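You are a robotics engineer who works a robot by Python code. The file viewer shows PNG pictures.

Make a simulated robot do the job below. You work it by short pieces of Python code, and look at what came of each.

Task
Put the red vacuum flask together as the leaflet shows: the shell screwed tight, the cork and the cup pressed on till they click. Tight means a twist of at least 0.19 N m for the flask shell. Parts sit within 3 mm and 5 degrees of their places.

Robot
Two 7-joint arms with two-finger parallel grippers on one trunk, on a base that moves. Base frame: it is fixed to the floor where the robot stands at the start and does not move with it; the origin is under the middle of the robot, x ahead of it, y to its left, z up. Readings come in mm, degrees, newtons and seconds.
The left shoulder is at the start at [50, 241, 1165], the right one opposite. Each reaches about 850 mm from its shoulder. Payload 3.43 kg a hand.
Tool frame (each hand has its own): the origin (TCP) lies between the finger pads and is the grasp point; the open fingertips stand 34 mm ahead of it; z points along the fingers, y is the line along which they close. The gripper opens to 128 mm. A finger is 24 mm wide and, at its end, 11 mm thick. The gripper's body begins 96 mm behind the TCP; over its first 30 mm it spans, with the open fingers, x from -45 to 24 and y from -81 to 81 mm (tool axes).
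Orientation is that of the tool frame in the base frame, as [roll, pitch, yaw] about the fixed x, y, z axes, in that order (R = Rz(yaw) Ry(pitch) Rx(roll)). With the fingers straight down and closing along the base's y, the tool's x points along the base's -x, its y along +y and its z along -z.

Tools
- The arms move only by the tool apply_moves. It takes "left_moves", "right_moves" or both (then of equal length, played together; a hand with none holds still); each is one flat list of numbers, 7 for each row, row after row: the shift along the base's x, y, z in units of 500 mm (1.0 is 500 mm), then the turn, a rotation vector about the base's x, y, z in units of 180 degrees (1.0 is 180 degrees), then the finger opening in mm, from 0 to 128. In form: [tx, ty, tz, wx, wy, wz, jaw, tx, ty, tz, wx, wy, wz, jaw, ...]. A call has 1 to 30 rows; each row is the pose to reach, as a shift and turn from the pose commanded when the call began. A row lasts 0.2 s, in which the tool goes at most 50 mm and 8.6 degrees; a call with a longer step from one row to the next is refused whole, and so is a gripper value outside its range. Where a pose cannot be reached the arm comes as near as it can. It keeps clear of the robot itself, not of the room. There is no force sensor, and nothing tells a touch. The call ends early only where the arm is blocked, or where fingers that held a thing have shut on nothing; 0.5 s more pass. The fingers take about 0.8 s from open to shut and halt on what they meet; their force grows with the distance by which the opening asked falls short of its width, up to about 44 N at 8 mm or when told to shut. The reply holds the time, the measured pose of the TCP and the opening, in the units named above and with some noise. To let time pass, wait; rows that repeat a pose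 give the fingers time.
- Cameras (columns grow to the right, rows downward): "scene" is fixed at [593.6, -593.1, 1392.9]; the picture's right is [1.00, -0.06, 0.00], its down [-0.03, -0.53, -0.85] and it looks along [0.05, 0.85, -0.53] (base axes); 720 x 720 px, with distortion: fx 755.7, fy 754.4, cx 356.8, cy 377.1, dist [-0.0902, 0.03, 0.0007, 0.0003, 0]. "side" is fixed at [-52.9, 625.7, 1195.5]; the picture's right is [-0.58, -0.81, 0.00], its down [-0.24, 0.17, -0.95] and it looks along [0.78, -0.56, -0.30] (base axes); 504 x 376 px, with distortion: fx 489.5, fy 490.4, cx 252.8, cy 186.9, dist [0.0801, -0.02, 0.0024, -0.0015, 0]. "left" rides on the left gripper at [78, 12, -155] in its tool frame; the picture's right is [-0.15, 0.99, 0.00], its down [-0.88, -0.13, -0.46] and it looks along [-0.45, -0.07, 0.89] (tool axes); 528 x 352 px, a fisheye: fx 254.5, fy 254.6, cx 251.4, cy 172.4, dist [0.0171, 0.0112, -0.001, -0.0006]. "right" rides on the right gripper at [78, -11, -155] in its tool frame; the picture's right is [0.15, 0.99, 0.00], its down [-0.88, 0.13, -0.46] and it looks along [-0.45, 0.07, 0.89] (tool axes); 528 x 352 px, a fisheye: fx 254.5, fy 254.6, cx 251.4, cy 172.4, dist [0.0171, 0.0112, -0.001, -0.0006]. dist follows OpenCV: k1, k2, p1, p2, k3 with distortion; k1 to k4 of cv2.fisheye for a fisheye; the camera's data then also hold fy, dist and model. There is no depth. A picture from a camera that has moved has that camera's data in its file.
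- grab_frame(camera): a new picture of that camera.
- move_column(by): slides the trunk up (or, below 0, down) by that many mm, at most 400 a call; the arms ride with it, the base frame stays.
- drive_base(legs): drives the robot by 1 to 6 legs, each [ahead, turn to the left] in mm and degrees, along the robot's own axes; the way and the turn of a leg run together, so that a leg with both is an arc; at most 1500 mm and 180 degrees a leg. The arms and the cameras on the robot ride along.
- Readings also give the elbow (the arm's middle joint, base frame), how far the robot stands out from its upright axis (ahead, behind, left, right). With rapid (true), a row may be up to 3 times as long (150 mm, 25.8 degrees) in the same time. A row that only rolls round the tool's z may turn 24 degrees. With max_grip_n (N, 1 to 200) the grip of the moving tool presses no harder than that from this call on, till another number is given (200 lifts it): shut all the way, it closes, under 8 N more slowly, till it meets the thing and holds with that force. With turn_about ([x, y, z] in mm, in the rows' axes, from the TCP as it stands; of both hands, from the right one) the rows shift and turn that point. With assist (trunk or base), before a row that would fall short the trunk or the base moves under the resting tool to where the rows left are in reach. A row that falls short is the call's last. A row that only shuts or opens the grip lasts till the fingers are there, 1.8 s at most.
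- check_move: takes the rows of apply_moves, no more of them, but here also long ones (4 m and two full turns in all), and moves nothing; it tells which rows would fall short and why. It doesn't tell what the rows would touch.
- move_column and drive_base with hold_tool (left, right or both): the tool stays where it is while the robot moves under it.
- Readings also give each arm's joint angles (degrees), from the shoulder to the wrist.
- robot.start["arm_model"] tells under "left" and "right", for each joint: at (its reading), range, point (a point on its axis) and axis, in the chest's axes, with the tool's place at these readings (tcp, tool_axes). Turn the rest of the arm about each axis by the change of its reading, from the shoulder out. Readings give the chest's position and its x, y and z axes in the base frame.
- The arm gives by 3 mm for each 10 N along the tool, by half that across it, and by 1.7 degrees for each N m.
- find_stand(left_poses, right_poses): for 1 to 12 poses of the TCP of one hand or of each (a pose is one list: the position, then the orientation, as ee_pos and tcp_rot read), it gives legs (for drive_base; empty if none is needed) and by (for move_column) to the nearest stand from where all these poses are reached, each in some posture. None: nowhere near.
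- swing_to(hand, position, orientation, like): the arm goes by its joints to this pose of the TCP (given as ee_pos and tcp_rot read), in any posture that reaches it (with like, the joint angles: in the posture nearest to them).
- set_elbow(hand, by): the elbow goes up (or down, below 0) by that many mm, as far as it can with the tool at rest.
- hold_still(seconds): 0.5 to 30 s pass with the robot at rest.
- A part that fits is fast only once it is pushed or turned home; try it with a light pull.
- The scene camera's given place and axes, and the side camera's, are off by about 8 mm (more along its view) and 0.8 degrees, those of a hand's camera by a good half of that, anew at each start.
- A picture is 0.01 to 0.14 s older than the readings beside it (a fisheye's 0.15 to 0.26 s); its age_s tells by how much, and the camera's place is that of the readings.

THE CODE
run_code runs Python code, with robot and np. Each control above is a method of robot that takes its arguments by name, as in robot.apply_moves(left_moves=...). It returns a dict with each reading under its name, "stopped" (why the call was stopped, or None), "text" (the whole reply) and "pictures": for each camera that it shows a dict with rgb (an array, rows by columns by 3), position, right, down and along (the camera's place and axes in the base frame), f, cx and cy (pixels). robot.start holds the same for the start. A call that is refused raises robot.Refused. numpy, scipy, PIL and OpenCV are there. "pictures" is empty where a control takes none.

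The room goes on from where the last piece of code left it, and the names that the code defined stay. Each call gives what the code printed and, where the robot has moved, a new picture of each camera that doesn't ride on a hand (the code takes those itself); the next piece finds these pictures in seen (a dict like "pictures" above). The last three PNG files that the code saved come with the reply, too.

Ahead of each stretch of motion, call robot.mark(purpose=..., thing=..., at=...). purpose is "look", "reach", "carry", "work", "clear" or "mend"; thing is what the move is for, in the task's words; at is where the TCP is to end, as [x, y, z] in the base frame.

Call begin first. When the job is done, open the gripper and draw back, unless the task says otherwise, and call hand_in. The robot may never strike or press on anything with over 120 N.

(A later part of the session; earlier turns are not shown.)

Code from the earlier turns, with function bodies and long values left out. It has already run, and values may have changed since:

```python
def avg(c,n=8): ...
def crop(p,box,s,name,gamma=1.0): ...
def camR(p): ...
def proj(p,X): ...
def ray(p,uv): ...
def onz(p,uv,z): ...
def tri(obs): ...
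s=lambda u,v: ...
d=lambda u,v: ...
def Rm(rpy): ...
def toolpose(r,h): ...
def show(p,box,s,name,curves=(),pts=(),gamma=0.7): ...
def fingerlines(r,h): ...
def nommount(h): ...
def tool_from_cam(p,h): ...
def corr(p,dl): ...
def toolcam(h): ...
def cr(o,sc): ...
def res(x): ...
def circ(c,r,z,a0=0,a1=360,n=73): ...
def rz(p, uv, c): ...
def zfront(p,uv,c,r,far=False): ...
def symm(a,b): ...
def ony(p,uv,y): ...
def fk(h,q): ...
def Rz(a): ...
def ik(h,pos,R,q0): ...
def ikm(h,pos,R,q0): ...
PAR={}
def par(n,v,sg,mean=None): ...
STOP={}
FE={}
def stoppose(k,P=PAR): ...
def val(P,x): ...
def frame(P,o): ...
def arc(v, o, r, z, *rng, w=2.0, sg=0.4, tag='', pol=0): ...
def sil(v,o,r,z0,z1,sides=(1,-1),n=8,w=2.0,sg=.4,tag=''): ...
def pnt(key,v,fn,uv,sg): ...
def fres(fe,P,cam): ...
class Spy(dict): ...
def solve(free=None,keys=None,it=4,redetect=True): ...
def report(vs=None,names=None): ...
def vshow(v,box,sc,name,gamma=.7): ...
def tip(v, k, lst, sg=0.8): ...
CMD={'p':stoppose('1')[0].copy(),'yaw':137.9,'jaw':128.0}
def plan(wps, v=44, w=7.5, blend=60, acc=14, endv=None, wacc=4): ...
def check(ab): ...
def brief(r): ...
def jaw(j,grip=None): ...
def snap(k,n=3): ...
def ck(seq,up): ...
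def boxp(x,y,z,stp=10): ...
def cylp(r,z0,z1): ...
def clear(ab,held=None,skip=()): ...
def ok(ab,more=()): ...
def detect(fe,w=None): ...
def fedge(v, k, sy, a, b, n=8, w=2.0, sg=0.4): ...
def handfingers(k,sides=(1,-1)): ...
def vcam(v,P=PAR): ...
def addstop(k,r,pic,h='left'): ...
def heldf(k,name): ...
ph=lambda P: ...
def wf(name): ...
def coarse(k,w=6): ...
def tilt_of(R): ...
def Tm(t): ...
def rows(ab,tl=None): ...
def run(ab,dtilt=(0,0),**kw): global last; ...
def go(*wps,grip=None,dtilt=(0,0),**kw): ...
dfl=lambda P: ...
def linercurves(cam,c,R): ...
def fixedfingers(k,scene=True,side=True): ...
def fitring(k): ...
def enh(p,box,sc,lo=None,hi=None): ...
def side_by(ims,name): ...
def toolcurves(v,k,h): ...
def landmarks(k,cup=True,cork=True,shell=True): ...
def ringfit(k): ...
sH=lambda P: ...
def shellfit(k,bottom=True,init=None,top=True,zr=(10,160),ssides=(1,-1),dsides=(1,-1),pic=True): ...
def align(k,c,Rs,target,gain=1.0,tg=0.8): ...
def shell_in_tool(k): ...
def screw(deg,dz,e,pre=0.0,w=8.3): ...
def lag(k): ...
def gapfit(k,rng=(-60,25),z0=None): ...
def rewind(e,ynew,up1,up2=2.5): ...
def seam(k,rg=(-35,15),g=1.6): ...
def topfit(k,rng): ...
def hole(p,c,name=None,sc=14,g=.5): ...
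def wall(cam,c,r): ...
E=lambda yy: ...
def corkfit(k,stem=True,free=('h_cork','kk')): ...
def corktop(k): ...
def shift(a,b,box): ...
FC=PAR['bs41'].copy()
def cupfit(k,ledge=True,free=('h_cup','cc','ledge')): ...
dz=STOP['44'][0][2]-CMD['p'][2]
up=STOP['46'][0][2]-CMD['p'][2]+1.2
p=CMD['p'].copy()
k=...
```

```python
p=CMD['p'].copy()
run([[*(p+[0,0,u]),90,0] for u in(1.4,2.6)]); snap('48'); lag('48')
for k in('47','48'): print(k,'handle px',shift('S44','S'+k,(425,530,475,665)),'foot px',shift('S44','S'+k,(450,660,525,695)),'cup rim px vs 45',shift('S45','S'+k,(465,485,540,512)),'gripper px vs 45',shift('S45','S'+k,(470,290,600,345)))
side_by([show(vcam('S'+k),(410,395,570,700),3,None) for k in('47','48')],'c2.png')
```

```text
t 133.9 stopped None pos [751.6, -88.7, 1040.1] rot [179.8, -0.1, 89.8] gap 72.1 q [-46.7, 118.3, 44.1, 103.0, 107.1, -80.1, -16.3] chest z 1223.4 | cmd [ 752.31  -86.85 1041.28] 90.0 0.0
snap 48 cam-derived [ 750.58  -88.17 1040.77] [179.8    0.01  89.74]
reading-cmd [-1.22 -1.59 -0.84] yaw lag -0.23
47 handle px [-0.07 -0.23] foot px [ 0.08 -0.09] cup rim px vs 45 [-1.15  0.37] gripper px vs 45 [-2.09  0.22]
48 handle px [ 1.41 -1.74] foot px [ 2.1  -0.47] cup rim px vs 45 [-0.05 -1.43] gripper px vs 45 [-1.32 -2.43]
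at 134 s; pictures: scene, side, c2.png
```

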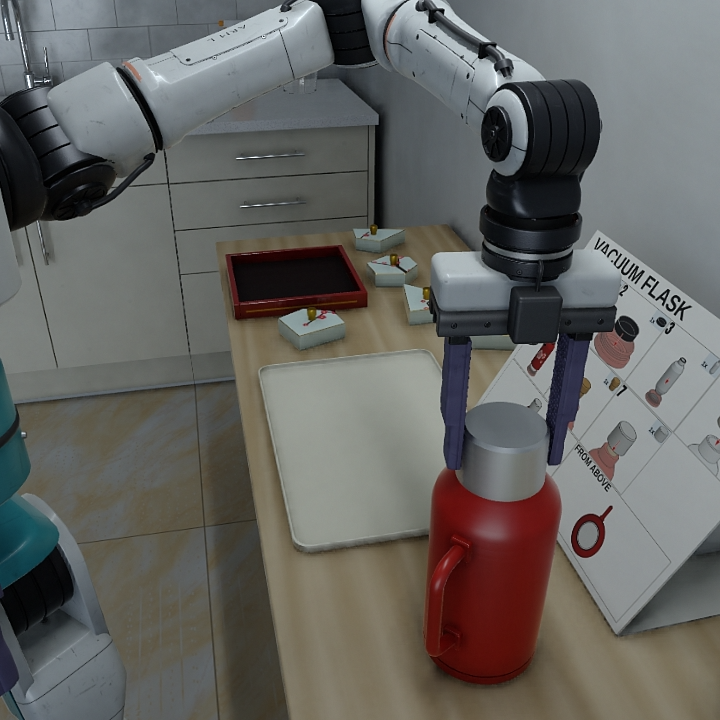

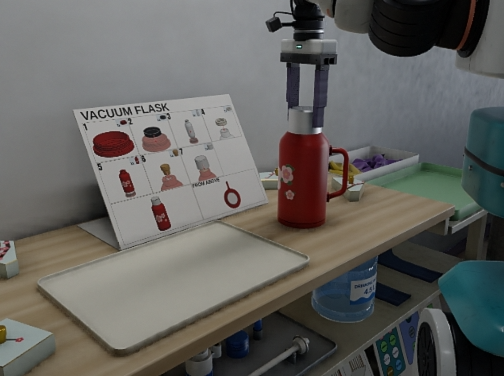

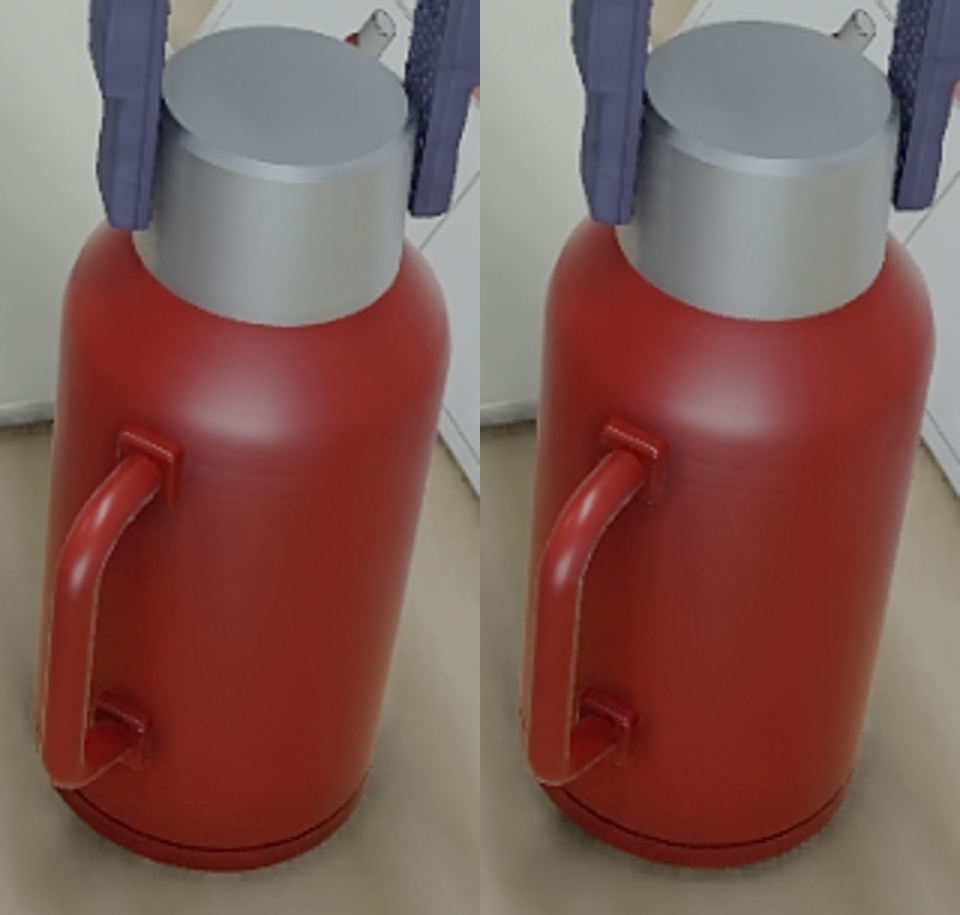

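```python
OBS={'flask':[(751.5,-88.3),[(56,780,973),(45,973,988),(37,988,1038)]]}
p=CMD['p']-[0,0,5.8]
rel=np.array([[*(CMD['p']-[0,0,2.5]),90,0],[*(CMD['p']-[0,0,4.5]),90,0],[*p,90,0],[*p,90,104]])
sv=dict(CMD); CMD.update(p=p,jaw=104)
ab=plan([(p[0],p[1],1115,90,112),(670,-90,1150,90,120)],blend=[28]); print(clear(ab)); CMD.update(sv)
if ok(np.r_[rel,ab]):
    robot.mark(purpose="clear",thing="assembled red vacuum flask",at=[670,-90,1150])
    run(np.r_[rel,ab]); snap('49'); gapfit('49',(15,55)); print('seam',seam('49',(12,35))[:2],'was',seam('33',(12,35))[:2])
    par('cupF',np.r_[PAR['bs49'],988,0,0],[3,3,3,3,3]); f=wf('cupF'); C=lambda i:(lambda P:P['cc'][i])
    for w in(3,2):
        arc('S49',f,C(0),0,(-80,80),w=w,tag='a'); arc('D49',f,C(0),0,(-60,60),w=2,tag='a'); arc('S49',f,'c_rt',C(1),(100,260),w=w,tag='c')
        solve(['cupF'],[q for q in FE if q[0][1:]=='49' and q[1]=='held'],it=6)
    print('cup',PAR['cupF'],'base',PAR['bs49'],'ledge',PAR['ledge'])
    print('tray',shift('S0','S49',(280,515,420,560)),'leaflet',shift('S0','S49',(600,250,715,640)))
    side_by([show(vcam('S49'),(400,390,580,700),3,None),show(vcam('D49'),(255,95,365,240),6,None)],'c1.png')
```

```text
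{'flask': 14, 'leaflet': 167}
11 every row is in reach
t 136.9 stopped None pos [667.7, -89.6, 1151.1] rot [179.7, -0.2, 89.9] gap 119.9 q [-31.6, 119.6, 50.5, 112.3, 118.6, -93.6, -4.8] chest z 1224.0 | cmd [ 670.  -90. 1150.] 90.0 120.0
snap 49 cam-derived [ 667.6   -90.81 1151.52] [179.74  -0.09  89.77]
49 base [752.2  -88.63] [('S', '789.9', '792.2', '2.3', '0.56'), ('D', '789.5', '792.8', '3.3', '0.44')]
seam (np.float64(1.51), 791.2) was (np.float64(1.64), 791.3)
cup [752.38 -88.82 988.53   0.16  -0.23] base [752.2  -88.63] ledge [ 36.79 988.44]
tray [0.05 1.1 ] leaflet [ 0.01 -0.01]
at 137 s; pictures: scene, side, c1.png
```

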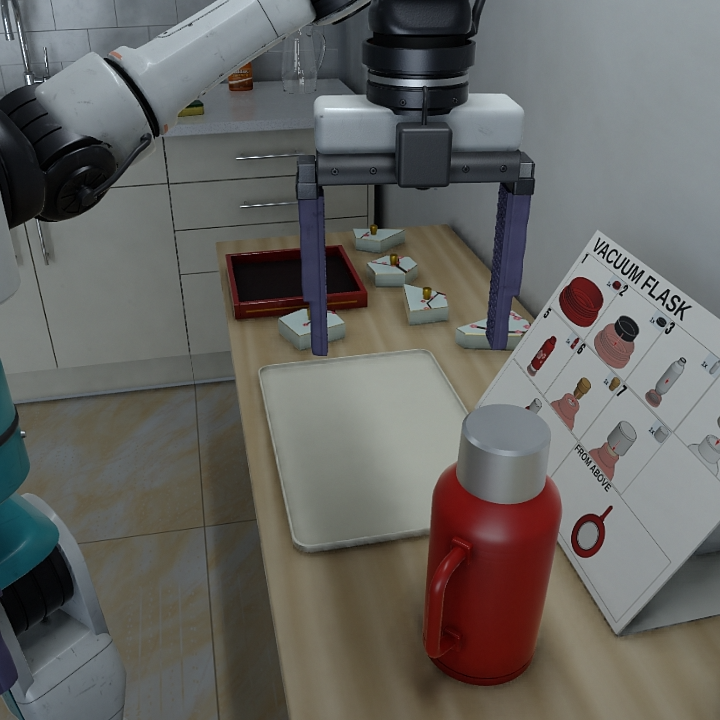

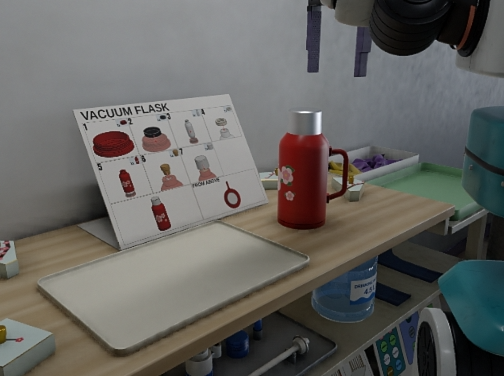

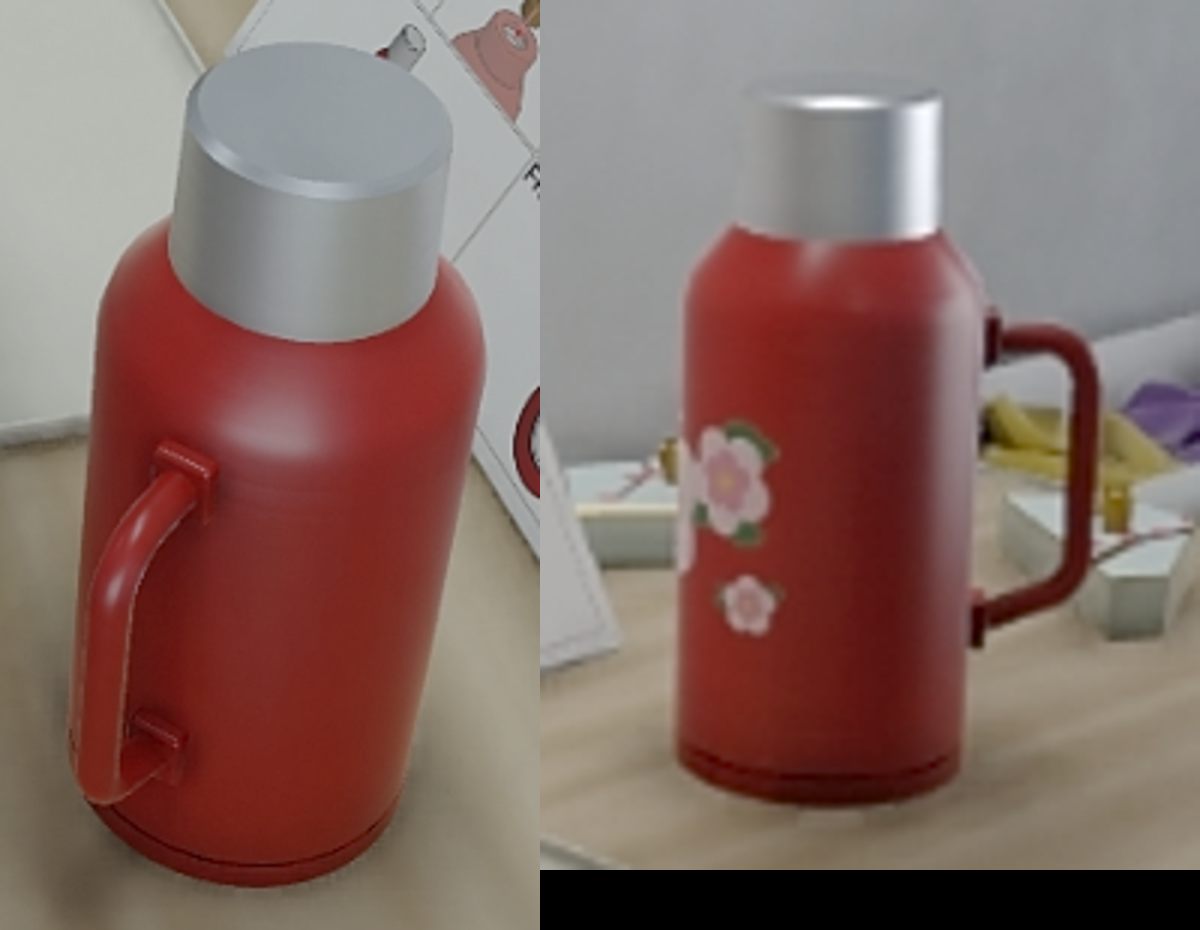

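Request:
hand_in()

```text
Handed in.
```

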